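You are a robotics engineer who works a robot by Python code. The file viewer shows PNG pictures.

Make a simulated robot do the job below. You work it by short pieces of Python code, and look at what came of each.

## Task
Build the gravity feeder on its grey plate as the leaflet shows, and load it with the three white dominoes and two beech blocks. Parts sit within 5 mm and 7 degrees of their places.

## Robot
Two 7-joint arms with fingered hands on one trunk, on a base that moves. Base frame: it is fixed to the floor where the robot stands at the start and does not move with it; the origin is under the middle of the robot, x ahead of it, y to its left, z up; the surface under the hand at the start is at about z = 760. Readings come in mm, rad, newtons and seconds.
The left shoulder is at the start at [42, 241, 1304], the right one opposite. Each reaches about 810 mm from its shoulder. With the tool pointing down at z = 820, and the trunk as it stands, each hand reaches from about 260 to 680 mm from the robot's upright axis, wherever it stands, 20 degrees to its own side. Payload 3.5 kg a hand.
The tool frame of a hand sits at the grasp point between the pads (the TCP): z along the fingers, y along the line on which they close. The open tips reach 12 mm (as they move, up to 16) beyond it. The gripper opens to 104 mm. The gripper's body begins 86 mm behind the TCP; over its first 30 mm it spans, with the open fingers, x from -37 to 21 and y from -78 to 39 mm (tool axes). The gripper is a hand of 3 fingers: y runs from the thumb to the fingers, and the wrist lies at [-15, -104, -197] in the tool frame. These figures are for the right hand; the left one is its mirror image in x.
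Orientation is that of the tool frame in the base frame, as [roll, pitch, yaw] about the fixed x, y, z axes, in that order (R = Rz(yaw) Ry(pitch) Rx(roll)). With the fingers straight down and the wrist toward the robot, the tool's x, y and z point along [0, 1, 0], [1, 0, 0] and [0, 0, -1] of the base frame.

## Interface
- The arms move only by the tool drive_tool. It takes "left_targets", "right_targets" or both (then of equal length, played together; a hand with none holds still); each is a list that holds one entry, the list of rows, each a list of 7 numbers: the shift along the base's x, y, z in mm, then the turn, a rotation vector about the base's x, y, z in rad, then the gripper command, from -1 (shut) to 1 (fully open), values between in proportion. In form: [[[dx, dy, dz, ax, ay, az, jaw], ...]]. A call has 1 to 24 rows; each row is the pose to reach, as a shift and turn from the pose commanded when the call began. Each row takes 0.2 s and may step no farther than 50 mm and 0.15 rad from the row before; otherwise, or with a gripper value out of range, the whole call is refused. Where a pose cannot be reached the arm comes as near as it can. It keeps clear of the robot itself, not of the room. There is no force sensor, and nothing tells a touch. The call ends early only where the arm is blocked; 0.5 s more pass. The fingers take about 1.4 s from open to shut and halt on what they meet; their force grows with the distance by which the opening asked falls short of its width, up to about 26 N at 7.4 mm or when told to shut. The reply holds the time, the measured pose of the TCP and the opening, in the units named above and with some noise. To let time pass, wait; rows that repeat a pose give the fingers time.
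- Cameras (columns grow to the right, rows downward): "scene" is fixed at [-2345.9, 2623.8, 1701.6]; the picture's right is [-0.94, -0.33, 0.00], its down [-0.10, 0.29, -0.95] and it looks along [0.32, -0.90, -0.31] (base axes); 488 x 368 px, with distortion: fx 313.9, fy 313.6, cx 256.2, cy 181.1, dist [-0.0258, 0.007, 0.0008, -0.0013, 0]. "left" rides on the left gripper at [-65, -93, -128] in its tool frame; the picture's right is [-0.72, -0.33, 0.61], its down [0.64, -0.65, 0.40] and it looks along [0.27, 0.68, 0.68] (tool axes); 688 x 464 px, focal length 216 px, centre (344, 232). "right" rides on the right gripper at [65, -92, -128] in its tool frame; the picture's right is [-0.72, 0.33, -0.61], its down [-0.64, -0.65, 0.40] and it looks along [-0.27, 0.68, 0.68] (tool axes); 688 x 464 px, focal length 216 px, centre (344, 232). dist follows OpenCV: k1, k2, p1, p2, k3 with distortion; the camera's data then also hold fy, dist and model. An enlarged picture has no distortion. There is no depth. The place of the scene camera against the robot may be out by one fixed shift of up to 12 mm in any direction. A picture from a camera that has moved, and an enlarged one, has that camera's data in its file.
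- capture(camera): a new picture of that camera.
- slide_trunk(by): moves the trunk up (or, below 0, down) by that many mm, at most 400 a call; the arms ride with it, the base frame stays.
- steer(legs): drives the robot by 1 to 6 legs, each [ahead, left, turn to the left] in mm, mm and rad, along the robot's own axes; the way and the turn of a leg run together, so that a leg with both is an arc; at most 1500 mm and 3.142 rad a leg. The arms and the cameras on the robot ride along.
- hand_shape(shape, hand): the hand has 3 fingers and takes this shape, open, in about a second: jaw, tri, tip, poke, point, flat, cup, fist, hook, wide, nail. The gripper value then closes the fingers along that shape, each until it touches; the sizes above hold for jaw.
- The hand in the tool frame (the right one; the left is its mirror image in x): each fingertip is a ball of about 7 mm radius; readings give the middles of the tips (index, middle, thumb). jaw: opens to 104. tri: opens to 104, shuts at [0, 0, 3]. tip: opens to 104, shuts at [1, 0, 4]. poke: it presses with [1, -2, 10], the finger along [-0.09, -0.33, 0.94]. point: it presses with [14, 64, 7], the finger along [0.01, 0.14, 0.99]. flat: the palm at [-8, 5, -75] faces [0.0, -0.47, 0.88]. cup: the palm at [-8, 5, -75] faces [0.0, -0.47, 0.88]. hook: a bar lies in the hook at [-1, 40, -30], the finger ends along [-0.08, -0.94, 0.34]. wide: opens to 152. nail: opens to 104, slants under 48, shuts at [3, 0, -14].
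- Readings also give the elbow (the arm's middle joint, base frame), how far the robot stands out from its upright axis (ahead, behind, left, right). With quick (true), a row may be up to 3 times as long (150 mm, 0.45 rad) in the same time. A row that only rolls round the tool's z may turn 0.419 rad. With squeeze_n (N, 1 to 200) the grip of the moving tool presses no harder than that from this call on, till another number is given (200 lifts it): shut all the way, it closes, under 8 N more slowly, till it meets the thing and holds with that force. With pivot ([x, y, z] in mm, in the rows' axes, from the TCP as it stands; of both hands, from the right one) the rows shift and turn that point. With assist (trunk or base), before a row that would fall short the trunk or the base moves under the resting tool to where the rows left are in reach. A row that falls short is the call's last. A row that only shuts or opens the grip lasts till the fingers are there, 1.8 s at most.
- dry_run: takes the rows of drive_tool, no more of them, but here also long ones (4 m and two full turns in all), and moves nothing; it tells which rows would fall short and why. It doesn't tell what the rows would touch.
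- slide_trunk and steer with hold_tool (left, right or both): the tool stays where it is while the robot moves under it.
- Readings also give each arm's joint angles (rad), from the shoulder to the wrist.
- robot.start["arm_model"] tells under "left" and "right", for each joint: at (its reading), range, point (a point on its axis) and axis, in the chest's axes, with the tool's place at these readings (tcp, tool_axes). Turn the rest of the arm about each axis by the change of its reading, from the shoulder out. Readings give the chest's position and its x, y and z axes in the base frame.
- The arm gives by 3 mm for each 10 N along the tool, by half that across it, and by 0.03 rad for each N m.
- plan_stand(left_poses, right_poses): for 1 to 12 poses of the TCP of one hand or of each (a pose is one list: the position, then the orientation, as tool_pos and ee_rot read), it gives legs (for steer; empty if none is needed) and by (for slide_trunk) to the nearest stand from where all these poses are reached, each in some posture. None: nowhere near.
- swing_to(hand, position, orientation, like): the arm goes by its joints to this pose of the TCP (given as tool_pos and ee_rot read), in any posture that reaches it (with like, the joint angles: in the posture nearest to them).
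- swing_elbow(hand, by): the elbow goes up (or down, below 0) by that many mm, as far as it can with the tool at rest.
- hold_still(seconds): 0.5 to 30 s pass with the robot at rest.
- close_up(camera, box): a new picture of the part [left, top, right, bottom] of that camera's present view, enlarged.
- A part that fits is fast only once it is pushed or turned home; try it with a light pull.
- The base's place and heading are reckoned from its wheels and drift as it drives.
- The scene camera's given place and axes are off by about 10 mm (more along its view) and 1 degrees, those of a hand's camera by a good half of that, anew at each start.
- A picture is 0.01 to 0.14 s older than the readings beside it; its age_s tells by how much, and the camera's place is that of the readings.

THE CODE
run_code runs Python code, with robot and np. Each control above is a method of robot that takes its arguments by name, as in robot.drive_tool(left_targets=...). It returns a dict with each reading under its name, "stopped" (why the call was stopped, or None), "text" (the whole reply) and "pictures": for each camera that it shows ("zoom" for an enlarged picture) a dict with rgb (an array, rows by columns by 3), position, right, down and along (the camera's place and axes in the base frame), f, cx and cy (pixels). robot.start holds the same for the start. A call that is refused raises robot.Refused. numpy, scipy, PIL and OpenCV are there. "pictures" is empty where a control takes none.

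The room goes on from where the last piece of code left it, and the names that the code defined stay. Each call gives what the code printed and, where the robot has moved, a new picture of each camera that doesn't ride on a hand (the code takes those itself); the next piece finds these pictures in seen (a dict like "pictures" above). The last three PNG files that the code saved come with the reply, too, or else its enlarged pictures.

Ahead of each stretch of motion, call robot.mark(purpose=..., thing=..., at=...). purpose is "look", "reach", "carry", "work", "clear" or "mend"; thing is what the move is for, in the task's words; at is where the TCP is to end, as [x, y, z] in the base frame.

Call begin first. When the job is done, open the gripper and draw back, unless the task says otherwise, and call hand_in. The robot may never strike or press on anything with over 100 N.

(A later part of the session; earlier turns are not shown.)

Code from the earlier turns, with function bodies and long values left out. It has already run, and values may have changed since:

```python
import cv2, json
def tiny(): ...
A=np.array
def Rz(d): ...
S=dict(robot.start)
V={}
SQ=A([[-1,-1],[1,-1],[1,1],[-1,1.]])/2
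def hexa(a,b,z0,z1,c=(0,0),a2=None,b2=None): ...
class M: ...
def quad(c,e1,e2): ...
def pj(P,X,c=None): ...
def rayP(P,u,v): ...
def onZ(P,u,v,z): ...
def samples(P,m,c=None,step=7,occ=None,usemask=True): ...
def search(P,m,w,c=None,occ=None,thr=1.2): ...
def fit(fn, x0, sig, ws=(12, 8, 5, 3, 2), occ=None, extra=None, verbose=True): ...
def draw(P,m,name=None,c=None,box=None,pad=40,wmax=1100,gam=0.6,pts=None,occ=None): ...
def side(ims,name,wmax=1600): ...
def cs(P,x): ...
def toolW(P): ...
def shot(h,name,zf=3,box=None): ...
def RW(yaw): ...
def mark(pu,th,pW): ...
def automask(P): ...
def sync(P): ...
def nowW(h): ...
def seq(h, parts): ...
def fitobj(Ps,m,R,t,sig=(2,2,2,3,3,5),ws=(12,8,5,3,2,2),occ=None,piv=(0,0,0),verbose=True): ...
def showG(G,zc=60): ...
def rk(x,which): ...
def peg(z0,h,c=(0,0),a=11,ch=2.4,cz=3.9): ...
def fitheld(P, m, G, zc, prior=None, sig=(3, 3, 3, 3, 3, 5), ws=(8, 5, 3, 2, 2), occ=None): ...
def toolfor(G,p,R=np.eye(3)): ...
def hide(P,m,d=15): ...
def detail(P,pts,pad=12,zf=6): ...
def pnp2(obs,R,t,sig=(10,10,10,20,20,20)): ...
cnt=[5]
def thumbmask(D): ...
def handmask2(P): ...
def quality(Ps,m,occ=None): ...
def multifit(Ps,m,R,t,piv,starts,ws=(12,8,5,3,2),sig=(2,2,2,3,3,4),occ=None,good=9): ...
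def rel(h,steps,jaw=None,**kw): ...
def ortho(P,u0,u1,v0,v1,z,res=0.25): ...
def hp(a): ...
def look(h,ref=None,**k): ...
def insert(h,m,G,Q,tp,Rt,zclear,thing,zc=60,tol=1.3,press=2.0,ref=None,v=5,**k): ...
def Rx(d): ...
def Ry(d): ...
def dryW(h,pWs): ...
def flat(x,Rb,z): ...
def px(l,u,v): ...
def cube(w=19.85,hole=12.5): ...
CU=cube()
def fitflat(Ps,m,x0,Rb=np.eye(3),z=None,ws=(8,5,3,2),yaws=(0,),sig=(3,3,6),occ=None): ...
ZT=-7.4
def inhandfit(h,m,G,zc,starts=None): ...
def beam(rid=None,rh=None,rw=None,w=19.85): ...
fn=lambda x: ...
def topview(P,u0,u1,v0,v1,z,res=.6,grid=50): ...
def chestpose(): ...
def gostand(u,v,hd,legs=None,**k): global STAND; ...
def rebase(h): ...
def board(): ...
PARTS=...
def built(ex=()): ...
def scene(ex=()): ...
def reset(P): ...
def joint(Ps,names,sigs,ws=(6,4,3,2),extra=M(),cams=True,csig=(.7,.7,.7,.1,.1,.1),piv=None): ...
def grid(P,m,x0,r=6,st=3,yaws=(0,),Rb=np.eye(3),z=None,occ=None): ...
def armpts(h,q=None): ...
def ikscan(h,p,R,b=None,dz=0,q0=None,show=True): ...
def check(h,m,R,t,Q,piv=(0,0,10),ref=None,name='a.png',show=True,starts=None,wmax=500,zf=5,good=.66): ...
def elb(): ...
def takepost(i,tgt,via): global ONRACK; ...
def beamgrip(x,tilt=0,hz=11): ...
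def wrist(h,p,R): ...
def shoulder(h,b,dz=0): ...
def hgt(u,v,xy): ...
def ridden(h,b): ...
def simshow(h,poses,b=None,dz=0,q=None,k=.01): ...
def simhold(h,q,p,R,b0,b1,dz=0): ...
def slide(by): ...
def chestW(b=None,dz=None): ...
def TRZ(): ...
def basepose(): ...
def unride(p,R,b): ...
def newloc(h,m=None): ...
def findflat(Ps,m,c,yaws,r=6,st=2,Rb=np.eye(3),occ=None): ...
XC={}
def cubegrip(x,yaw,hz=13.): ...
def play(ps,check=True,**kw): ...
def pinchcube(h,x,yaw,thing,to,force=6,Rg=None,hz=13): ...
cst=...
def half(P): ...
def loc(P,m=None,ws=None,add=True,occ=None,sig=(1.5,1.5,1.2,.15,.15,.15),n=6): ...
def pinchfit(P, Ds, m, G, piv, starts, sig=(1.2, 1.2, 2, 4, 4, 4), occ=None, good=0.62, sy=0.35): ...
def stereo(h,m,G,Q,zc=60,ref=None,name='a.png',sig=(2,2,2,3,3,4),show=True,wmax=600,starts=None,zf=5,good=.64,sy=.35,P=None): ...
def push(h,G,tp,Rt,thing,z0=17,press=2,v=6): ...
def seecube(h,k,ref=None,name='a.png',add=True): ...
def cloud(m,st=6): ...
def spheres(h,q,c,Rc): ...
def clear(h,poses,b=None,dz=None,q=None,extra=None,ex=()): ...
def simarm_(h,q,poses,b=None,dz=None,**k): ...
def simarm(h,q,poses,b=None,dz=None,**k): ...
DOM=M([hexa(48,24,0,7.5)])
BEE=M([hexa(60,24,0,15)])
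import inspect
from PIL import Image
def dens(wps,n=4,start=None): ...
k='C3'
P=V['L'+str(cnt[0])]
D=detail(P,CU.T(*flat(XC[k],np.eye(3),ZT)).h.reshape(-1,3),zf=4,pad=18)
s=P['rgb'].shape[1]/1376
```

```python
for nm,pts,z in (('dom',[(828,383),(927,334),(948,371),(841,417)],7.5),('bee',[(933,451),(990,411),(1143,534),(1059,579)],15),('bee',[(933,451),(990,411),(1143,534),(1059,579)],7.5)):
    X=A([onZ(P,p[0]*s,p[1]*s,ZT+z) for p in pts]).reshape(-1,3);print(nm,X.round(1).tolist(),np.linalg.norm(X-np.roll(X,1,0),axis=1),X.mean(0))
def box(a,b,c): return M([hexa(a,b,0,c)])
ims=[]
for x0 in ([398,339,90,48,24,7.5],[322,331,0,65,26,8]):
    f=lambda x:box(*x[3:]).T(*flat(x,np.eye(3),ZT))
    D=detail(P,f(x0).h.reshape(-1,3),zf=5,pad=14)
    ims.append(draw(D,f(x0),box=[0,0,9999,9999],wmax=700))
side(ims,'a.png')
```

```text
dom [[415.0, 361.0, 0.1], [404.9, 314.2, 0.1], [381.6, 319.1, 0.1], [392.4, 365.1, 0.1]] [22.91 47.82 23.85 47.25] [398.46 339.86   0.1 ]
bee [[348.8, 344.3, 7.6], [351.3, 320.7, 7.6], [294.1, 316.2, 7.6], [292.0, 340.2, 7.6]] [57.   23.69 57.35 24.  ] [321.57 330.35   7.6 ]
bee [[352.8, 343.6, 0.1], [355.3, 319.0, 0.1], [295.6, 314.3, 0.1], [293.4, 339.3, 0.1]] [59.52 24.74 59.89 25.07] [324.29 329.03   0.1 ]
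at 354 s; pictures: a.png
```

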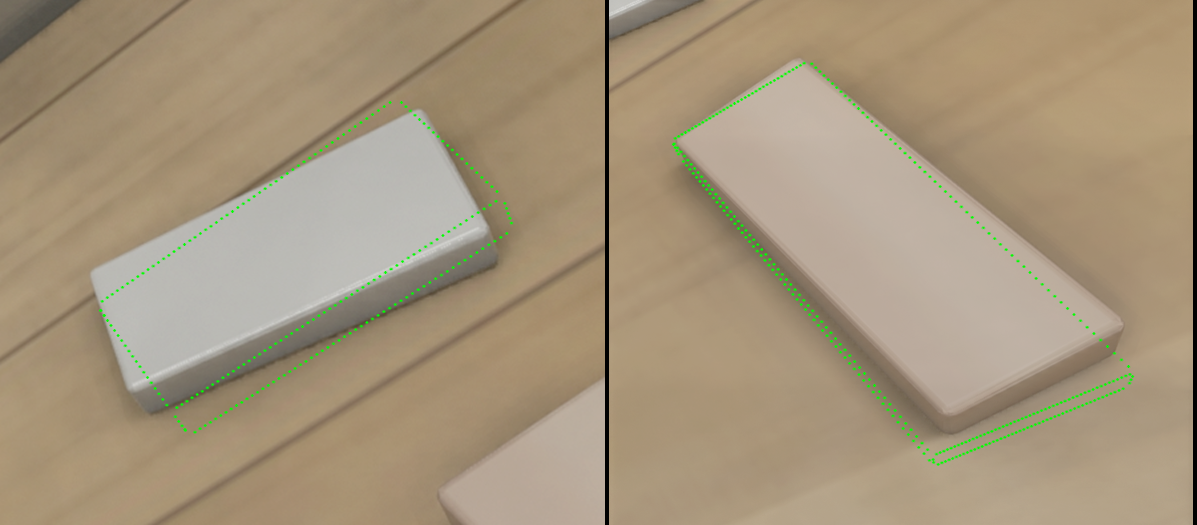

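```python
ims=[];XL={}
for nm,x0 in (('D1',[398.5,339.9,77.5,48,24,7.5]),('E1',[321.6,330.4,4.5,58,24,15])):
    f=lambda x:box(*x[3:]).T(*flat(x,np.eye(3),ZT))
    D=detail(P,f(x0).h.reshape(-1,3),zf=5,pad=14)
    x,sd=fit(lambda x:[(D,f(x),None)],x0,[3,3,4,3,2,3],ws=(12,8,5,3,2));print(x,sd);XL[nm]=x[:3]
    ims.append(draw(D,f(x),box=[0,0,9999,9999],wmax=700))
side(ims,'a.png')
```

```text
fit [(156, 153, 0.1)]
[399.31 340.02  77.75  48.61  24.51   7.51] [0.1  0.07 0.17 0.14 0.12 0.14]
fit [(282, 210, 0.3)]
[322.84 329.74   4.24  59.79  24.21  13.02] [0.12 0.06 0.08 0.16 0.07 0.33]
at 354 s; pictures: a.png
```

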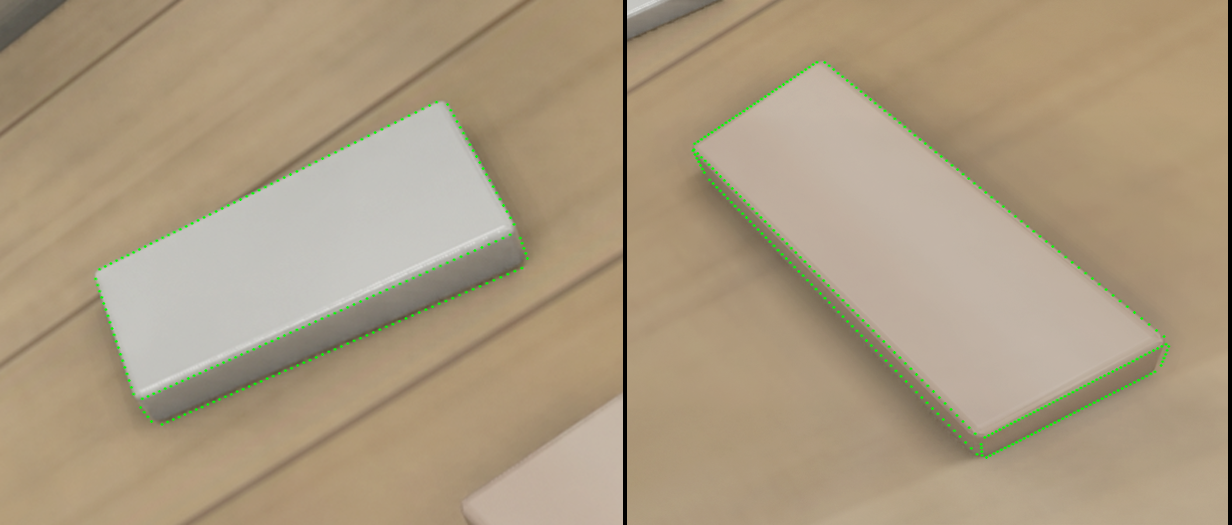

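```python
Dc=detail(P,CU.T(*flat(XC['C3'],np.eye(3),ZT)).h.reshape(-1,3),zf=6,pad=10);handmask2(Dc)
Dd=detail(P,DOM.T(*flat(XL['D1'],np.eye(3),ZT)).h.reshape(-1,3),zf=6,pad=10)
x,sd=fit(lambda x:[(Dc,CU.T(*flat(x[:3],np.eye(3),ZT+x[6])),None),(Dd,DOM.T(*flat(x[3:6],np.eye(3),ZT+x[6])),None)],np.r_[XC['C3'],XL['D1'],0],[3,3,4,3,3,4,2],ws=(6,4,3,2));print(x,sd);tiny()
```

```text
fit [(202, 128, 0.73), (188, 185, 0.33)]
[335.76 433.62   6.34 397.49 340.29  77.71   2.32] [0.13 0.12 0.35 0.21 0.06 0.15 0.29]
at 354 s; pictures: t.png
```

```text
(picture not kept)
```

```python
ims=[]
for dz0 in (0,2.3):
    x,sd=fit(lambda x:[(Dc,CU.T(*flat(x[:3],np.eye(3),ZT+x[3])),None)],np.r_[XC['C3']-A([.55,.45,0])*dz0,dz0],[3,3,4,3],ws=(10,6,4,3,2));print(x,sd,quality([Dc],CU.T(*flat(x[:3],np.eye(3),ZT+x[3]))))
    ims.append(draw(Dc,CU.T(*flat(x[:3],np.eye(3),ZT+x[3])),box=[0,0,9999,9999],wmax=700))
side(ims,'a.png')
```

```text
fit [(199, 152, 0.41)]
[336.78 434.51   6.16  -0.17] [0.23 0.22 0.31 0.54] 0.628614453026125
fit [(199, 157, 0.41)]
[336.7  434.44   6.17   0.01] [0.23 0.22 0.31 0.54] 0.6287039798032824
at 354 s; pictures: a.png
```

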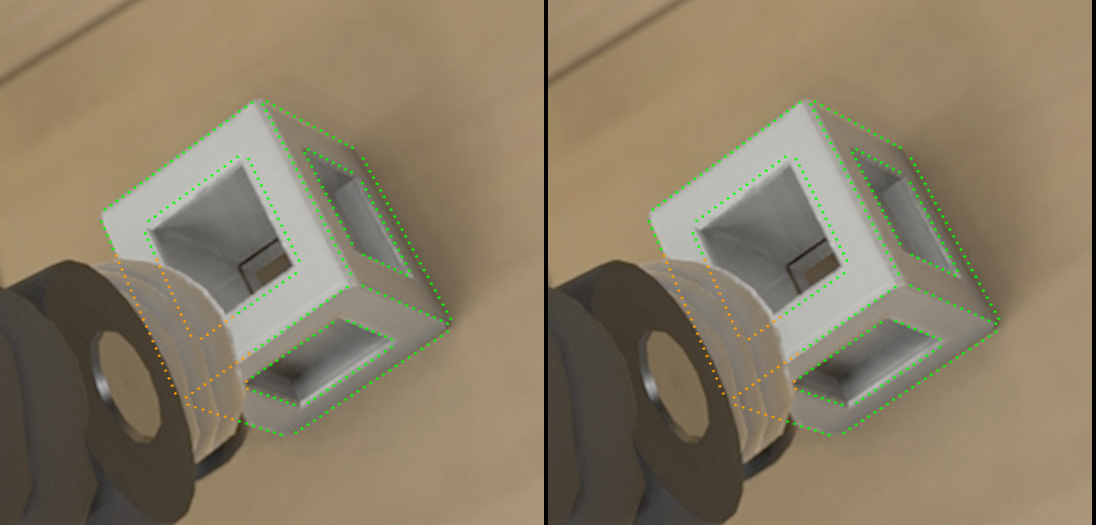

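```python
TC=A([80.2,101.0,201.4]);print(PARTS['HF2'][2],PARTS['B3'][2])
tg,Rg=cubegrip(XC['C3'],XC['C3'][2])
G0=(Rg.T@Rz(XC['C3'][2]),A([0,0,13.]))
ph,Rh=toolfor(G0,TC+[0,0,25],Rz(-90))
wps=[(tg+[0,0,25],Rg,-1),(A([300,415,110]),RW(-8),-1),(A([150,230,265]),RW(-62),-1),(ph+[4,14,26],Rh,-1),(ph,Rh,-1)]
clear('left',dens(wps,start=(tg,Rg))[:-4]);print(clear.best);print(dryW('left',[(w[0],w[1]) for w in wps]))
mark('reach','white cap',tg)
tg,Rg,G=pinchcube('left',XC['C3'],XC['C3'][2],'white cap',ph)
play({'left':seq('left',[(wps[:1],10)])});print(S['left_fingertips'])
assert S['left_gripper_width']>15
play({'left':seq('left',[(wps[1:],[28,32,24,9])])})
P,G,Ds=stereo('left',CU,G,None,zc=10,starts=cst,sig=(1.2,1.2,2,4,4,4),zf=6,good=.58)
```

```text
[ 79.99 100.83 101.35] [  0.14 100.54 181.26]
left {} err 0.0 margin 0.39
{'build': (92, 'knuckle'), 'leaflet': (114, 'knuckle'), 'wall': (620, 'knuckle'), 'back': (74, 'knuckle'), 'bench': (52, 'thumb')}
every row is in reach
left W [336.83 436.59   6.42] err [-1.28  3.86  0.52] [-0.04  0.31 -0.24] w 16.5
[[-1.2, 14.3, 3.8], [9.5, -2.5, -52.7], [0.6, -15.9, 3.3]]
left W [335.56 435.96  31.22] err [-2.38  2.96  0.32] [-0.04  0.31 -0.24] w 16.5
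[[-1.2, 14.3, 3.8], [9.8, -1.8, -58.2], [0.6, -15.9, 3.3]]
left W [ 79.23 101.84 239.82] err [-2.05  2.29  0.12] [ 0.26 -0.13 -0.06] w 16.6
loc q [0.74, 0.74, 0.74, 0.73] d [-0.6   1.46  0.11 -0.2  -0.09  0.02] tool [ 78.65 102.39 240.34] [  0.25  -0.11 -89.59]
quality [0.18, 0.33, 0.33, 0.29, 0.57, 0.24, 0.35, 0.33, 0.33, 0.25, 0.29, 0.31, 0.21]
PART at [ 76.58 103.35 225.57] tilt [ 1.67 -0.53] yaw -88.0
tips in part frame [[15.0, 0.6, 11.4], [-2.7, 11.9, 73.2], [-15.0, 1.2, 11.0]]
OFF [ 2.74 -2.7  -0.64] [-0.17  0.27  0.  ]
at 363 s; pictures: scene, a.png
```

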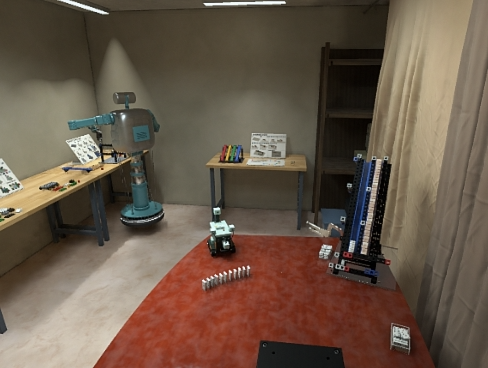

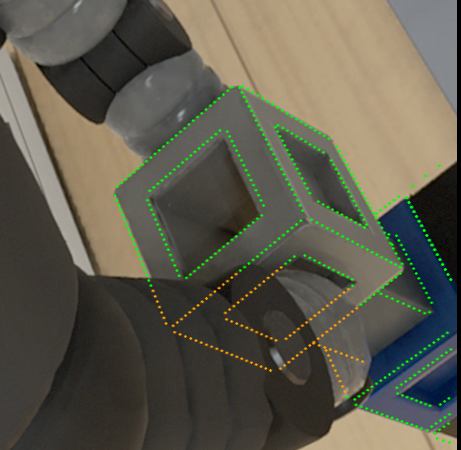

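```python
pt,Rt=toolfor(G,TC,Rz(-90))
mark('carry','white cap',pt+[0,0,22])
play({'left':seq('left',[([(pt+[0,0,22],Rt,-1)],3)])})
P,G,Ds=stereo('left',CU,G,None,zc=10,starts=cst,sig=(1.,1.,1.5,3,3,3),zf=6,good=.56)
```

```text
left W [ 82.98  99.43 236.72] err [-1.94  1.89 -0.81] [ 0.24 -0.11 -0.45] w 16.6
loc q [0.73, 0.73, 0.73, 0.73] d [-0.87  1.34  0.34 -0.12 -0.15 -0.03] tool [ 83.2  100.24 238.05] [ -1.55  -1.01 -91.95]
quality [0.55, 0.55, 0.38, 0.55, 0.32, 0.4, 0.55, 0.55, 0.42, 0.55, 0.43, 0.55, 0.55]
PART at [ 81.08 100.84 223.28] tilt [-0.12 -0.17] yaw -90.3
tips in part frame [[15.0, 0.5, 11.3], [-2.6, 12.1, 73.2], [-15.0, 1.2, 11.1]]
OFF [ 1.91 -2.72 -0.52] [-0.11  0.28  0.4 ]
at 364 s; pictures: scene, a.png
```

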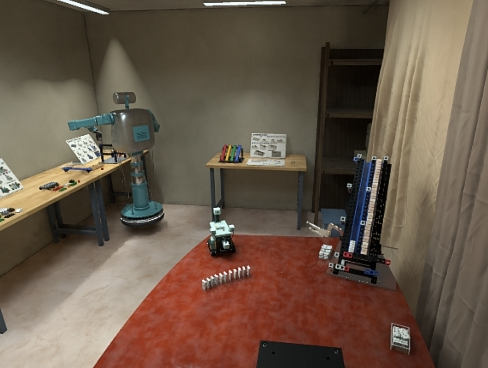

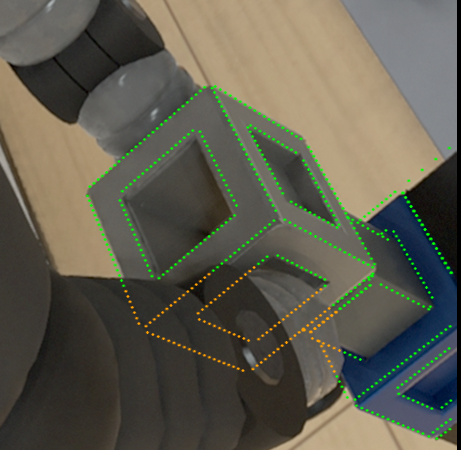

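```python
push('left',G,TC,Rz(-90),'white cap',z0=18,press=2)
P,G2,Ds=stereo('left',CU,G,None,zc=10,starts=cst,sig=(1.2,1.2,2,4,4,4),zf=6,good=.56)
```

```text
left W [ 81.97 100.38 215.62] err [-2.3   2.64  1.99] [ 0.01 -0.39 -0.6 ] w 16.6
loc q [0.7, 0.7, 0.7, 0.7] d [-0.09  1.37  0.08 -0.12 -0.15 -0.06] tool [ 82.32 100.79 215.6 ] [ -1.62  -1.13 -91.75]
quality [0.54, 0.52, 0.34, 0.39, 0.3, 0.36, 0.54, 0.52, 0.42, 0.39, 0.35, 0.35, 0.46]
PART at [ 80.27 101.41 201.55] tilt [-0.13 -0.57] yaw -91.5
tips in part frame [[15.0, 0.9, 10.7], [-3.0, 12.4, 72.4], [-15.0, 0.8, 10.3]]
OFF [ 2.05 -3.12 -1.97] [0.07 0.52 0.48]
at 366 s; pictures: scene, a.png
```

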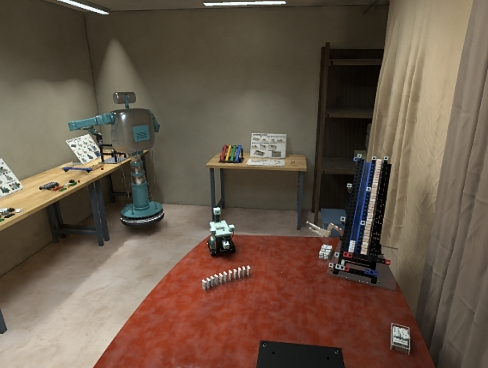

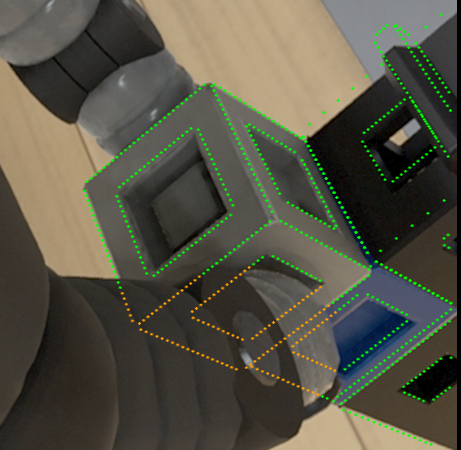

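```python
PARTS['C3']=(CU,np.eye(3),A([80.2,101.1,201.4]))
for k,P_ in V.items():
    if 'R' not in P_: continue
    R,t=P_['R'],P_['t'];H,W=P_['rgb'].shape[:2];o=[]
    for v in (495,-465):
        X=A([[-35,v,20],[125,v,20],[285,v,20]]);q=pj(P_,X);ok=(((X-t)@R[:,2])>20)&(q[:,0]>0)&(q[:,0]<W)&(q[:,1]>0)&(q[:,1]<H)
        if 'mask' in P_:
            ok=A([a and not P_['mask'][int(y),int(x)] for a,(x,y) in zip(ok,q)])
        o.append(''.join('x' if a else '.' for a in ok))
    if 'x' in o[0]+o[1]: print(k,t.round(0),o,W,'mask' in P_)
```

```text
L0 [-52. 278. 394.] ['x..', '...'] 2064 True
R0 [ 66.   2. 398.] ['...', '.xx'] 2064 False
L1 [-82. 133. 394.] ['.xx', '...'] 2064 True
R1 [  35. -141.  399.] ['...', 'xxx'] 2064 False
L3 [ -5. 266. 191.] ['.x.', '...'] 2064 True
L4 [ -3. 265. 321.] ['.x.', '...'] 2064 True
L5 [-12.  39. 214.] ['.x.', '...'] 2064 True
R5 [ -62. -351.  337.] ['xxx', '..x'] 2064 True
L6 [-16.  37. 204.] ['.x.', '...'] 2064 True
L7 [-16.  36. 204.] ['.x.', '...'] 2064 True
L8 [-13.  39. 207.] ['.x.', '...'] 2064 True
L15 [  2.  28. 211.] ['.x.', '...'] 2064 True
L20 [ -7. 326. 188.] ['.xx', '...'] 2064 False
L22 [-145.  187.  217.] ['...', 'x..'] 2064 True
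L23 [-150.  183.  209.] ['...', 'x..'] 2064 True
L24 [-149.  183.  188.] ['...', 'xx.'] 2064 True
L25 [-73. 265. 224.] ['x..', '...'] 2064 True
L26 [  -9. -165.  183.] ['.x.', '...'] 2064 True
L27 [-77. 327. 240.] ['x..', '...'] 2064 True
L28 [-77. 328. 240.] ['xxx', '...'] 2064 False
L29 [-74. 399. 175.] ['x..', '...'] 2064 True
L30 [-74. 405. 207.] ['x..', '..x'] 2064 True
L31 [-16. -87. 201.] ['...', '.xx'] 2064 True
L32 [-13. -86. 195.] ['...', '.xx'] 2064 True
L33 [-10. -87. 176.] ['...', '.xx'] 2064 True
L34 [-65. 338. 188.] ['..x', '...'] 2064 True
L35 [-59. 324. 150.] ['..x', '...'] 2064 True
L36 [-60. 322. 182.] ['..x', '...'] 2064 True
L37 [-219.  -14.  117.] ['...', 'x.x'] 2064 True
L42 [-217.  -10.  115.] ['...', 'x.x'] 2064 True
L43 [-218.   -9.  103.] ['...', 'x..'] 2064 True
L44 [-219.   -8.   81.] ['...', 'x..'] 2064 True
R6 [ 117. -312.  336.] ['xxx', '...'] 2064 True
L60 [ -9. 117. 314.] ['...', '.xx'] 2064 True
L61 [ -5. 285. 214.] ['...', '..x'] 2064 True
R45 [  57. -335.  183.] ['xxx', '...'] 2064 True
L46 [-70. 333. 327.] ['..x', 'xxx'] 2064 True
R47 [  55. -335.  169.] ['xxx', '...'] 2064 True
R48 [  46. -328.  206.] ['xxx', '...'] 2064 False
R49 [-65.  18. 269.] ['x..', '...'] 2064 True
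R50 [-62.  15. 262.] ['x..', '...'] 2064 True
R51 [-62.  14. 222.] ['x..', '...'] 2064 True
R52 [  81. -412.  177.] ['xxx', '...'] 2064 True
R53 [ -64. -185.  231.] ['xx.', '...'] 2064 True
R54 [ -67. -185.  223.] ['xx.', '...'] 2064 True
R55 [ -66. -185.  181.] ['xx.', '...'] 2064 True
R56 [ -76. -172.  315.] ['xxx', '...'] 2064 True
L57 [-75. 281. 216.] ['...', '..x'] 2064 True
L58 [-10. 111. 343.] ['...', '.xx'] 2064 True
L59 [-10. 118. 334.] ['...', '.xx'] 2064 True
L62 [-168.  112.  345.] ['...', 'xxx'] 2064 True
L63 [-172.  113.  337.] ['...', 'xxx'] 2064 True
L64 [-172.  113.  312.] ['...', 'xxx'] 2064 True
R80 [-62. -46. 315.] ['xx.', '...'] 2064 True
R65 [ 229. -458.  245.] ['xxx', '...'] 2064 True
R66 [ 257. -459.  114.] ['xxx', '...'] 2064 True
R67 [ 258. -458.  120.] ['xxx', '...'] 2064 True
R68 [ 278. -452.  104.] ['xxx', '...'] 2064 True
R69 [ 262. -454.  142.] ['xxx', '...'] 2064 True
L70 [-111.  307.  390.] ['..x', 'xxx'] 2064 True
R71 [-102.   16.  339.] ['xx.', '...'] 2064 True
R72 [-99.  12. 295.] ['xx.', '...'] 2064 True
R73 [-174. -207.  160.] ['..x', '...'] 2064 True
R74 [-143. -184.  226.] ['x..', '...'] 2064 True
R75 [-141. -192.  217.] ['x..', '...'] 2064 True
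R76 [-141. -193.  195.] ['x..', '...'] 2064 True
L77 [-180.  225.  162.] ['...', '.xx'] 2064 True
R78 [ -37. -238.  388.] ['xxx', '...'] 2064 True
L79 [-143.  190.  368.] ['...', 'x..'] 2064 True
L80 [-144.  184.  346.] ['...', 'x..'] 2064 True
L81 [ 96. 384. 298.] ['..x', '...'] 2064 True
R82 [-186. -147.  329.] ['xxx', '..x'] 2064 True
L83 [131. 385. 161.] ['..x', '...'] 2064 True
L84 [ 17.  -6. 231.] ['...', 'xx.'] 2064 True
L85 [ 20.  -9. 225.] ['...', 'xx.'] 2064 True
L86 [ 22.  -8. 202.] ['...', 'xx.'] 2064 True
L87 [260. 360. 177.] ['..x', '...'] 2064 True
L88 [ 15. 192. 369.] ['...', 'xx.'] 2064 True
L89 [ 25. 196. 364.] ['...', 'xx.'] 2064 True
L90 [ 24. 197. 342.] ['...', 'xx.'] 2064 True
at 366 s; pictures: none, as the robot has not moved
```

```python
def crop(P,X,pad=20,w=800,gam=.6,hmax=700):
    X=A(X,float);R,t=P['R'],P['t'];X=X[((X-t)@R[:,2])>20];q=pj(P,X);H,W=P['rgb'].shape[:2]
    l,t,r,b=[int(v) for v in (max(0,q[:,0].min()-pad),max(0,q[:,1].min()-pad),min(W,q[:,0].max()+pad),min(H,q[:,1].max()+pad))]
    s=min(w/(r-l),hmax/(b-t),5);crop.last=(l,t,s);print('crop',l,t,round(s,4))
    return cv2.resize(np.clip((P['rgb'][t:b,l:r]/255.)**gam*255,0,255).astype(np.uint8),None,fx=s,fy=s,interpolation=cv2.INTER_CUBIC)
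bx=lambda u0,u1,v0,v1,z0,z1:[[u,v,z] for u in np.linspace(u0,u1,5) for v in(v0,v1) for z in(z0,z1)]
NB=bx(-50,300,470,525,-7,40)
side([crop(V[k],NB,w=790) for k in('L28','L20')],'a.png')
side([crop(V[k],NB,w=790) for k in('L29','L83')],'b.png')
side([crop(V[k],NB,w=790) for k in('R82','L87')],'c.png')
```

```text
crop 803 563 0.9409
crop 739 584 0.8663
crop 364 428 0.7261
crop 624 1190 0.5486
crop 660 14 1.9268
crop 825 1029 0.6376
at 366 s; pictures: a.png, b.png, c.png
```

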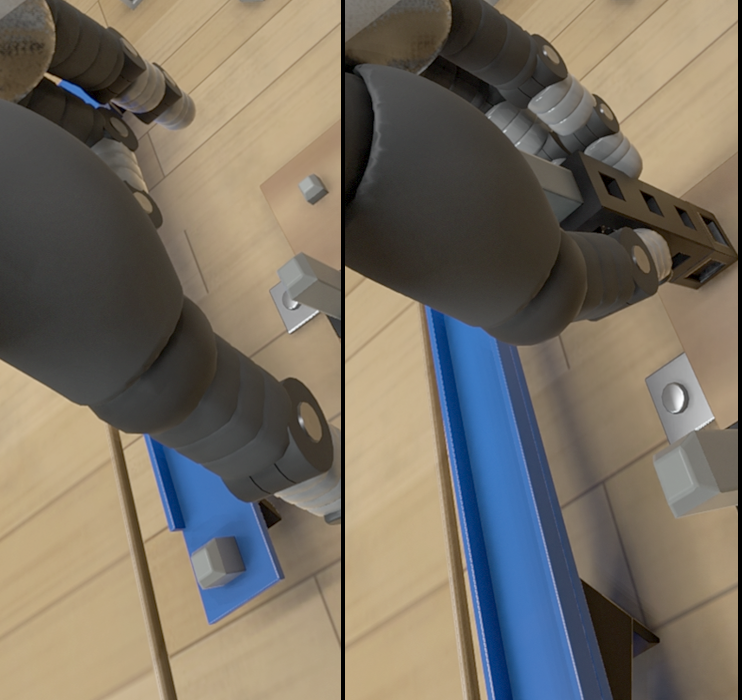

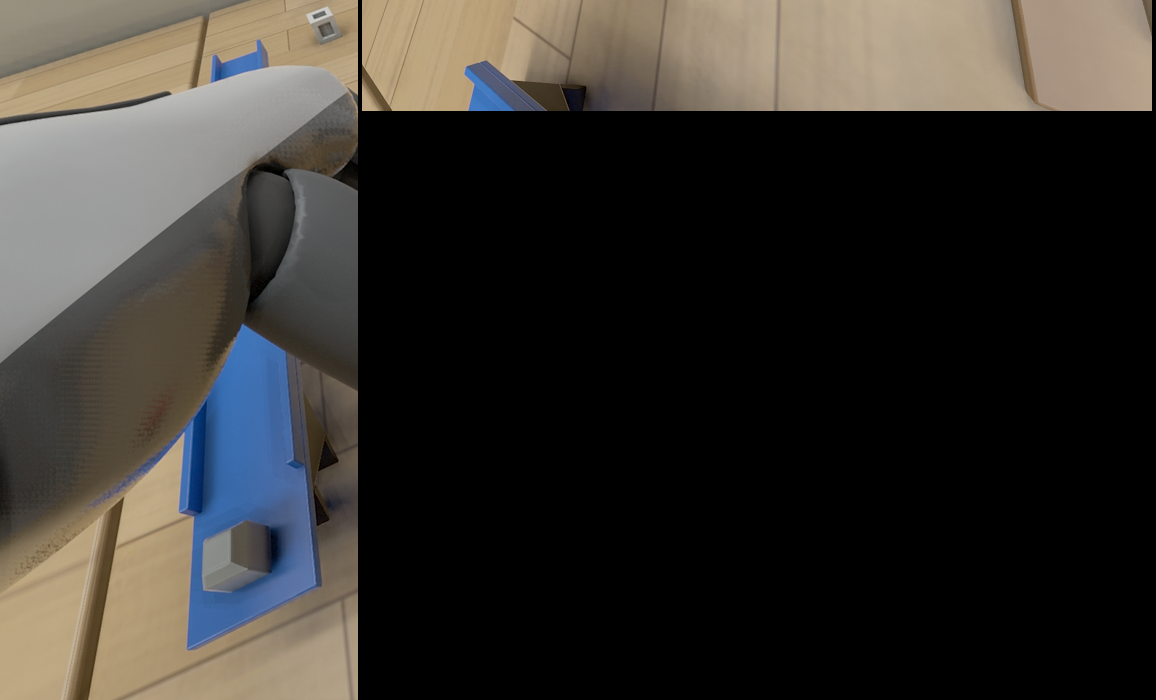

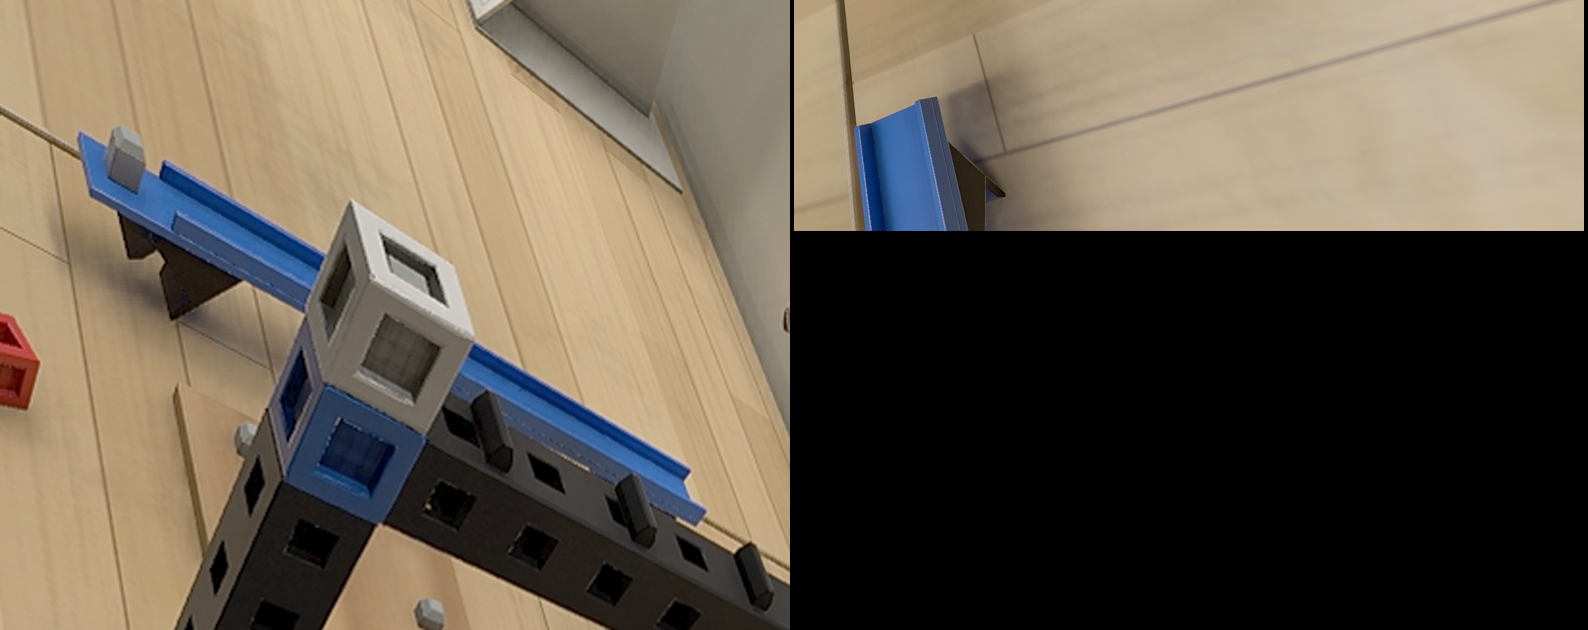

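```python
WB=bx(-50,300,-500,-430,-7,40)
side([crop(V[k],WB,w=790) for k in('L33','L86')],'a.png')
side([crop(V[k],WB,w=790) for k in('R1','L64')],'b.png')
side([crop(V[k],NB,w=790) for k in('R69','R5')],'c.png')
```

```text
crop 1440 221 1.0606
crop 674 234 1.4737
crop 927 769 1.1236
crop 1425 298 1.2363
crop 1191 157 1.9553
crop 804 50 2.2222
at 366 s; pictures: a.png, b.png, c.png
```

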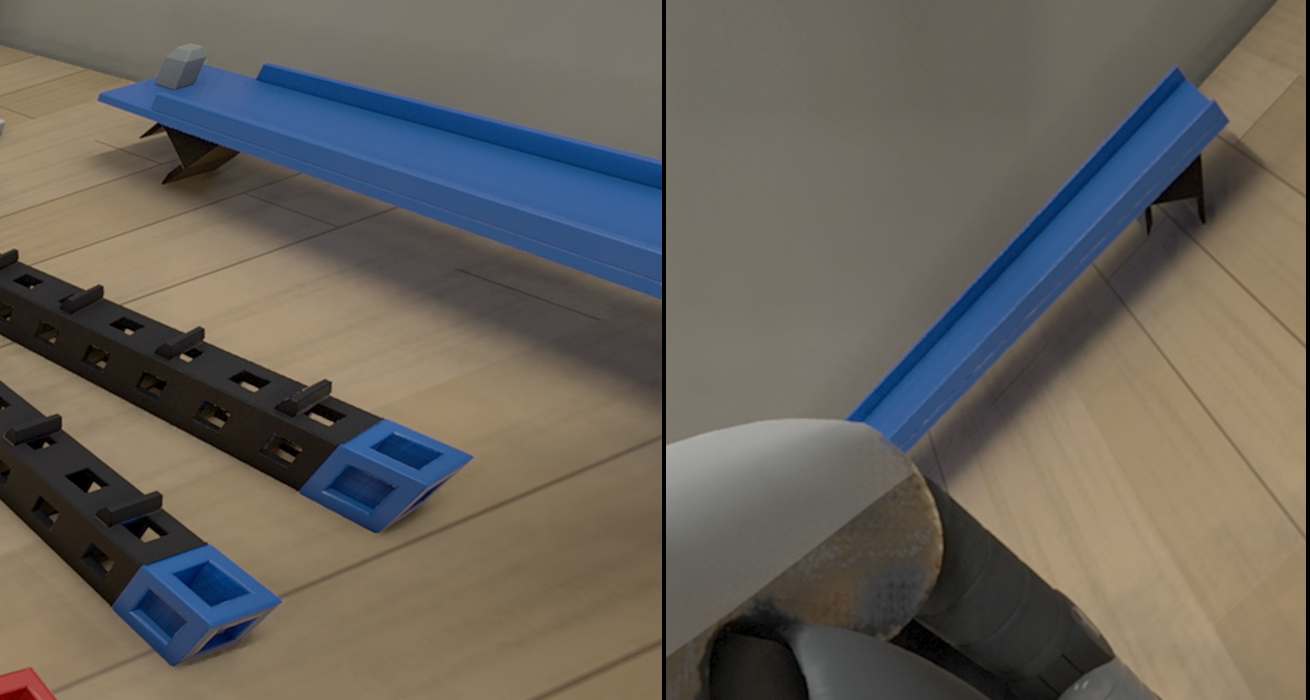

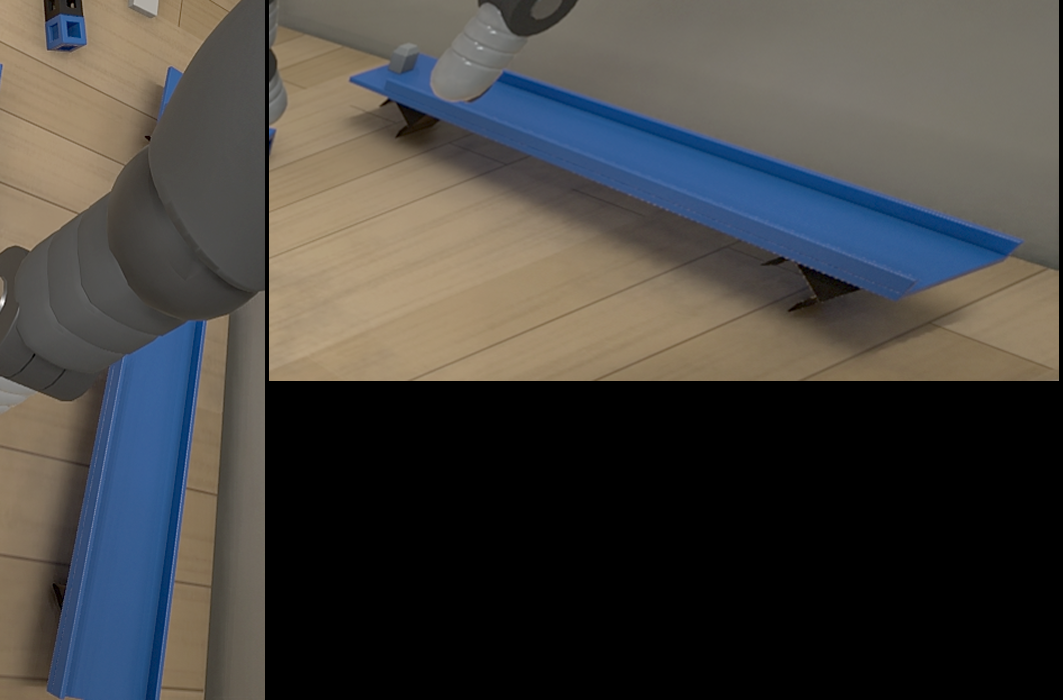

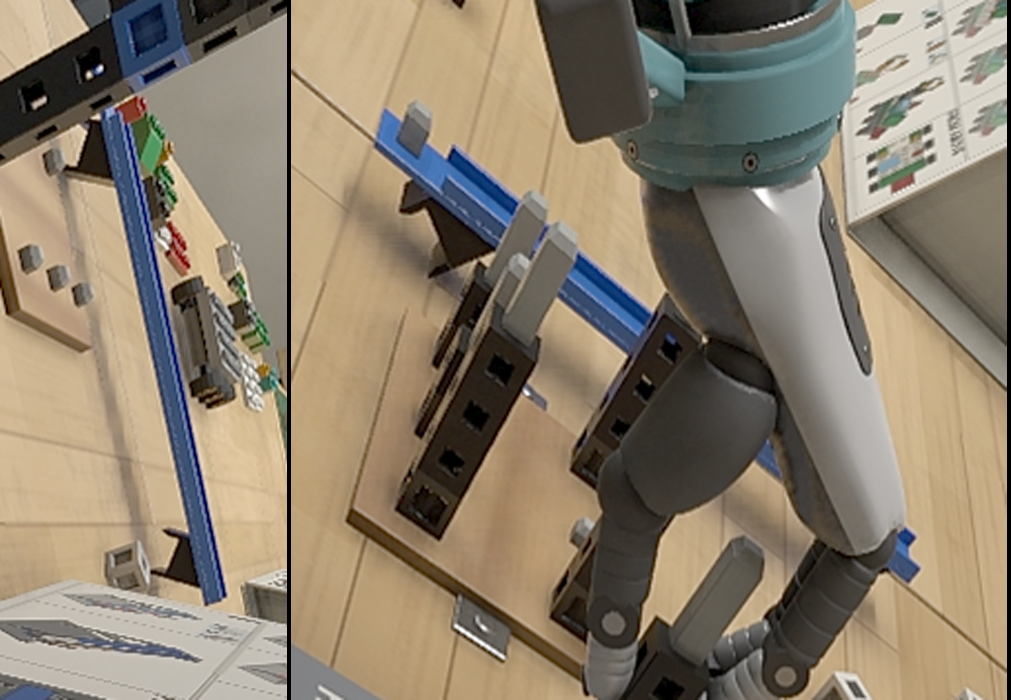

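```python
CR={'L33':(1440,221,1.0606,0),'L86':(674,234,1.4737,666),'R1':(927,769,1.1236,0),'L64':(1425,298,1.2363,269),'R69':(1191,157,1.9553,0),'R5':(804,50,2.2222,291),'L28':(803,563,.9409,0),'L20':(739,584,.8663,345),'L29':(364,428,.7261,0),'L83':(624,1190,.5486,362),'R82':(660,14,1.9268,0),'L87':(825,1029,.6376,794)}
def px(k,x,y): l,t,s,o=CR[k];return V[k],(x-o)/s+l,y/s+t
def tri(*obs):
    Aa=0;b=0;rs=[]
    for o in obs:
        c,d=rayP(*px(*o));d=d/np.linalg.norm(d);Mx=np.eye(3)-np.outer(d,d);Aa=Aa+Mx;b=b+Mx@c;rs.append((c,Mx))
    X=np.linalg.solve(Aa,b);return X.round(1),[round(float(np.linalg.norm(Mx@(X-c))),1) for c,Mx in rs]
print('W pegcorner',tri(('L33',100,97),('L64',349,77)))
print('W wallstart',tri(('L33',158,98),('L64',388,82)))
print('W pegtop',tri(('L33',193,47),('L64',407,47)))
print('W open bottom',tri(('L86',1227,120),('L64',896,299)))
print('W open walltop',tri(('L86',1213,103),('L64',913,278)))
print('W open farwall',tri(('L86',1177,68),('L64',1021,242)))
print('W lipA',tri(('L86',1204,223),('L64',788,311)),'lipB',tri(('L86',1149,234),('L64',762,265)))
print('W lipC',tri(('L33',162,183),('L64',395,137)),'lipD',tri(('L33',139,138),('L64',372,111)),onZ(*px('L33',162,183),ZT))
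print('N corner right',tri(('L28',283,575),('L29',319,583),('R82',91,192),('R5',376,141)))
print('N corner left',tri(('L28',210,620),('L29',189,647),('R82',80,133),('R5',384,110)))
print('N pegtop',tri(('L28',205,565),('L29',213,562),('R82',124,131),('R5',418,107)))
print('N wallstart right top',tri(('L29',288,460),('R82',176,214),('R5',445,177)))
print('N wallstart left top',tri(('L29',183,510),('R82',165,162),('R5',454,147)))
print('N open right walltop',tri(('L87',928,99),('L83',475,63),('R82',704,511)))
print('N open left walltop',tri(('L87',857,125),('R82',689,469)))
print('N lipC',tri(('R82',171,320),('R5',429,278),('L20',659,640)),'lipD',tri(('R82',128,258),('R5',400,211)))
```

```text
W pegcorner (array([ 299.1, -471.1,   11.9]), [0.2, 0.2])
W wallstart (array([ 256.5, -456.3,   24.7]), [0.7, 0.7])
W pegtop (array([ 262.6, -472.3,   41.6]), [0.1, 0.1])
W open bottom (array([ -40.5, -427.1,   20.7]), [0.2, 0.2])
W open walltop (array([ -39.7, -427.3,   30.5]), [0.9, 0.9])
W open farwall (array([ -44.3, -485.1,   29.3]), [0.7, 0.7])
W lipA (array([  -8.7, -442.8,  -10.8]), [0.4, 0.4]) lipB (array([  12.9, -445.5,    3.7]), [0.6, 0.6])
W lipC (array([ 254.7, -482.2,  -22.4]), [0.2, 0.2]) lipD (array([ 231.2, -418.6,   23.5]), [0.2, 0.2]) [ 234.92 -452.51   -7.4 ]
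N corner right (array([-43.9, 462.9,  25.2]), [0.4, 0.5, 1.3, 0.9])
N corner left (array([-44.7, 497.1,  25.2]), [0.6, 0.4, 0.7, 0.5])
N pegtop (array([-33.7, 481.3,  41.5]), [1.4, 0.7, 1.4, 0.4])
N wallstart right top (array([-13.9, 466.4,  31.9]), [1.1, 0.7, 0.6])
N wallstart left top (array([-14.6, 497.2,  32.6]), [0.2, 0.7, 0.5])
N open right walltop (array([271.7, 473. ,  31.3]), [1.2, 1.0, 1.5])
N open left walltop (array([272.5, 508.1,  31.6]), [0.3, 0.3])
N lipC (array([ -4. , 467.1,  -7.9]), [0.6, 0.9, 1.0]) lipD (array([-25.4, 465.8,   7.6]), [0.8, 0.8])
at 366 s; pictures: none, as the robot has not moved
```

```python
AL=np.radians(35.0);ES=A([np.cos(AL),0,-np.sin(AL)]);EH=A([np.sin(AL),0,np.cos(AL)]);EY=A([0,1.,0])
def prism(q,w):   # q: 4 points (x,z) going round, extruded +-w/2 in y ; returns hexa in the same vertex order as hexa()
    a,b,c,d=[A(p,float) for p in q]  # a,b bottom (x-,x+), c,d top (x-,x+)
    lo=[(a if sx<0 else b)+EY*sy*w/2 for sx,sy in np.sign(SQ)];hi=[(c if sx<0 else d)+EY*sy*w/2 for sx,sy in np.sign(SQ)]
    return A(lo+hi)
LK=['L','tf','tw','hw','xw','xp','hp','xb','d','so','si','hl','ws']
L0=dict(L=316.5,tf=3,tw=3,hw=7,xw=30,xp=11,hp=16,xb=35.3,d=17,so=13.2,si=10.5,hl=10,ws=30)
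def lane(W,p=None,parts='fws'):
    p=p or L0;hs=[]
    if 'f' in parts:
        hs+=[hexa(p['L'],W,-p['tf'],0,(p['L']/2,0))]+peg(0,p['hp'],(p['xp'],0))
    if 'w' in parts:
        hs+=[hexa(p['L']-p['xw'],p['tw'],0,p['hw'],((p['L']+p['xw'])/2,s*(W-p['tw'])/2)) for s in(-1,1)]
    if 's' in parts:
      for xb in (p['xb'],p['xb']+244.2):
        c=A([xb,0,-p['d']]);up=lambda X:X+EH*(-p['tf']-X[2])/EH[2]
        a,b=c-ES*p['so'],c+ES*p['so'];hs.append(prism([a,b,up(a),up(b)],p['ws']))
        hs.append(prism([a-EH*p['hl'],a-EH*p['hl']+ES*.5,a,c-ES*p['si']],p['ws']))
        hs.append(prism([b-EH*p['hl']-ES*.5,b-EH*p['hl'],c+ES*p['si'],b],p['ws']))
    return M(hs)
print(SQ)
XN=A([-44.3,480,1.9,25.]);XW=A([274,-480.5,175.7,24.])
LT=lambda x:(Rz(x[2]),A([x[0],x[1],x[3]]))
def show(keys,m,name,wmax=790):
    side([draw(V[k],m,wmax=wmax,pad=15,occ=built() if k in OCC else None) for k in keys],name)
OCC=()
show(('L33','L86'),lane(58).T(*LT(XW)),'a.png');show(('R82','L29'),lane(34).T(*LT(XN)),'b.png');show(('R69','L87'),lane(34).T(*LT(XN)),'c.png')
```

```text
[[-0.5 -0.5]
 [ 0.5 -0.5]
 [ 0.5  0.5]
 [-0.5  0.5]]
at 366 s; pictures: a.png, b.png, c.png
```

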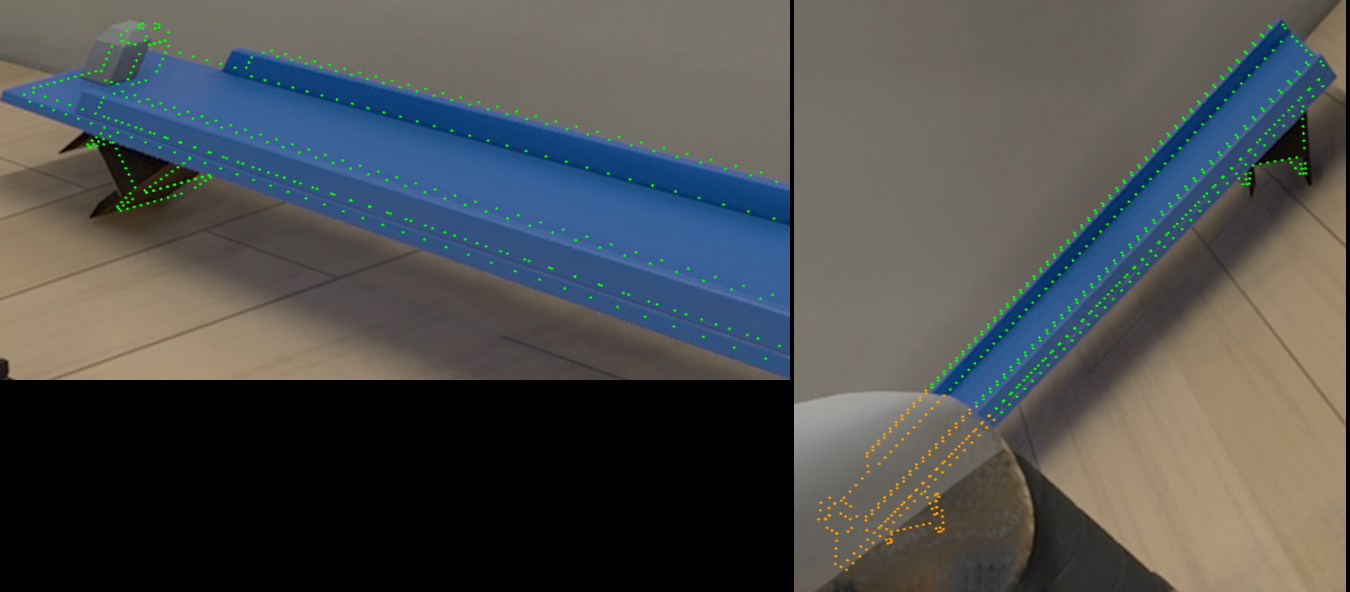

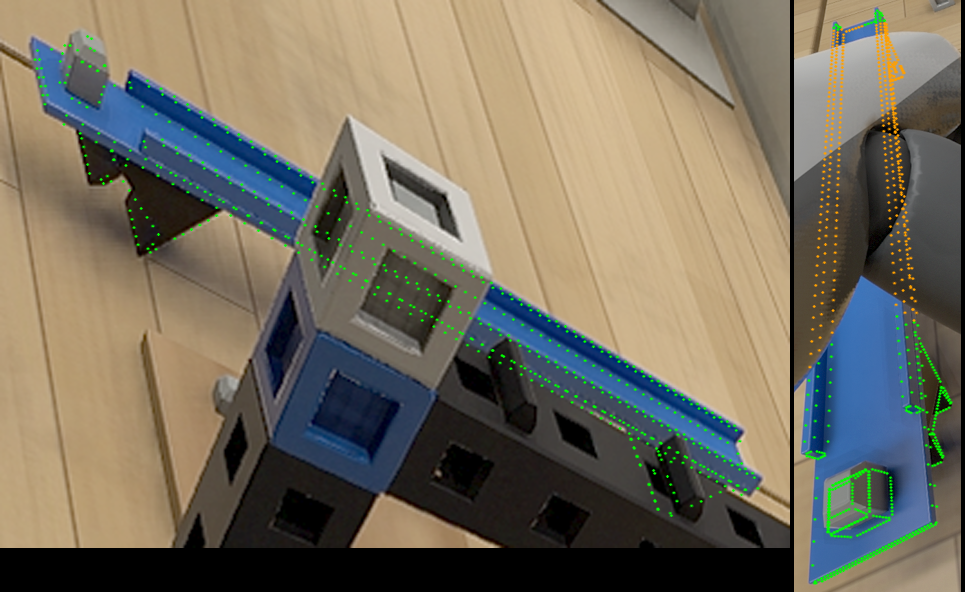

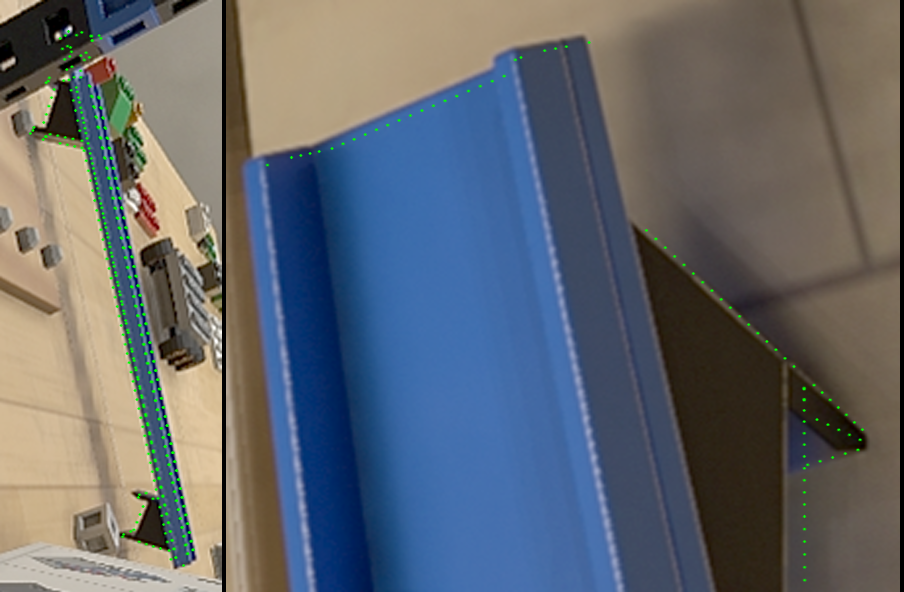

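```python
_lane=lane
def lane(W,p=None,parts='fws'):
    m=_lane(W,p,parts);sg=m.segs();k=np.linalg.norm(sg[:,1]-sg[:,0],axis=1)>200;a=np.linspace(0,1,7);ls=[]
    for p0,p1 in sg[k]: ls+=[[p0+(p1-p0)*a[i],p0+(p1-p0)*a[i+1]] for i in range(6)]
    return M(m.h,ls)
import copy,time
NK=['R82','L29','L28','L20','L87','R69','R5'];WK=['L33','L86','L64','L84','L46','L60']
VV={}
for k in NK+WK:
    P_=dict(V[k]);VV[k]=P_
    if 'mask' not in P_: automask(P_)
    P_['mask']=P_['mask'].copy()
    if k in('R82','R69'): hide(P_,built(),6)
# only blue / black pixels and their surroundings count
for k in NK+WK:
    P_=VV[k];im=P_['rgb'].astype(int);blue=((im[...,2]>im[...,0]+12)).astype(np.uint8)
    if k=='R5': P_['mask']|=cv2.dilate(blue,np.ones((31,31)))==0
def fx(x):
    p=dict(zip(LK,x[:13]));mn=lane(x[13],p).T(*LT(x[15:19]));mw=lane(x[14],p).T(*LT(np.r_[x[19:22],x[18]]))
    return [(VV[k],mn if k in NK else mw,cs(VV[k],x[22+6*i:28+6*i])) for i,k in enumerate(NK+WK)]
XW=A([276,-478.5,175.7,25.]);L0['hl']=11
x0=np.r_[[L0[k] for k in LK],34,58,XN,XW[:3],np.zeros(6*len(NK+WK))]
sg=np.r_[[3,.5,.5,1,2,2,2,2,2,1,1,2,2],1,2,[3,3,1,2],[4,4,1],np.tile([1.5,1.5,1,.2,.2,.2],len(NK+WK))]
t0=time.time();xl,sd=fit(fx,x0,sg,ws=(10,6,4,3,2));print(time.time()-t0)
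print({k:(round(a,1),round(b,1)) for k,a,b in zip(LK,xl,sd)},xl[13:22]);print(xl[22:].reshape(-1,6))
```

```text
fit [(247, 223, 0.29), (580, 390, 0.45), (386, 246, 0.66), (637, 573, 0.32), (299, 263, 0.29), (582, 503, 0.44), (539, 363, 0.52), (923, 806, 0.44), (704, 674, 0.31), (1113, 993, 0.29), (680, 656, 0.26), (812, 630, 0.32), (732, 390, 0.66)]
22.242310285568237
{'L': (np.float64(317.6), np.float64(0.3)), 'tf': (np.float64(3.4), np.float64(0.1)), 'tw': (np.float64(0.1), np.float64(0.1)), 'hw': (np.float64(6.9), np.float64(0.1)), 'xw': (np.float64(29.2), np.float64(0.2)), 'xp': (np.float64(12.5), np.float64(0.1)), 'hp': (np.float64(17.8), np.float64(0.2)), 'xb': (np.float64(36.5), np.float64(0.2)), 'd': (np.float64(16.2), np.float64(0.2)), 'so': (np.float64(13.5), np.float64(0.1)), 'si': (np.float64(13.5), np.float64(0.3)), 'hl': (np.float64(12.1), np.float64(0.3)), 'ws': (np.float64(28.6), np.float64(0.3))} [  31.82   56.47  -44.82  481.23    1.72   24.95  273.57 -470.39  176.34]
[[ 0.1   0.19  0.13  0.04  0.06 -0.04]
 [-0.05  1.98 -1.5   0.04  0.1  -0.05]
 [-0.1   0.44 -0.22 -0.03 -0.25  0.44]
 [ 0.42 -1.67  0.93  0.19 -0.01 -0.09]
 [-0.26 -1.5   0.72  0.15  0.06 -0.05]
 [-0.02  0.05  0.06 -0.05  0.18 -0.01]
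 [ 0.05  0.2   0.05 -0.04  0.07 -0.03]
 [ 0.94 -4.06  0.79  0.43  0.04 -0.  ]
 [-0.54  0.86 -0.13 -0.06  0.01 -0.07]
 [ 0.43  0.78 -0.5  -0.02  0.16  0.05]
 [-0.37  0.56 -0.15 -0.03  0.04 -0.05]
 [ 0.03  0.23 -0.09 -0.04  0.1   0.04]
 [-0.15  0.49 -0.07 -0.03 -0.01 -0.02]]
at 366 s; pictures: none, as the robot has not moved
```

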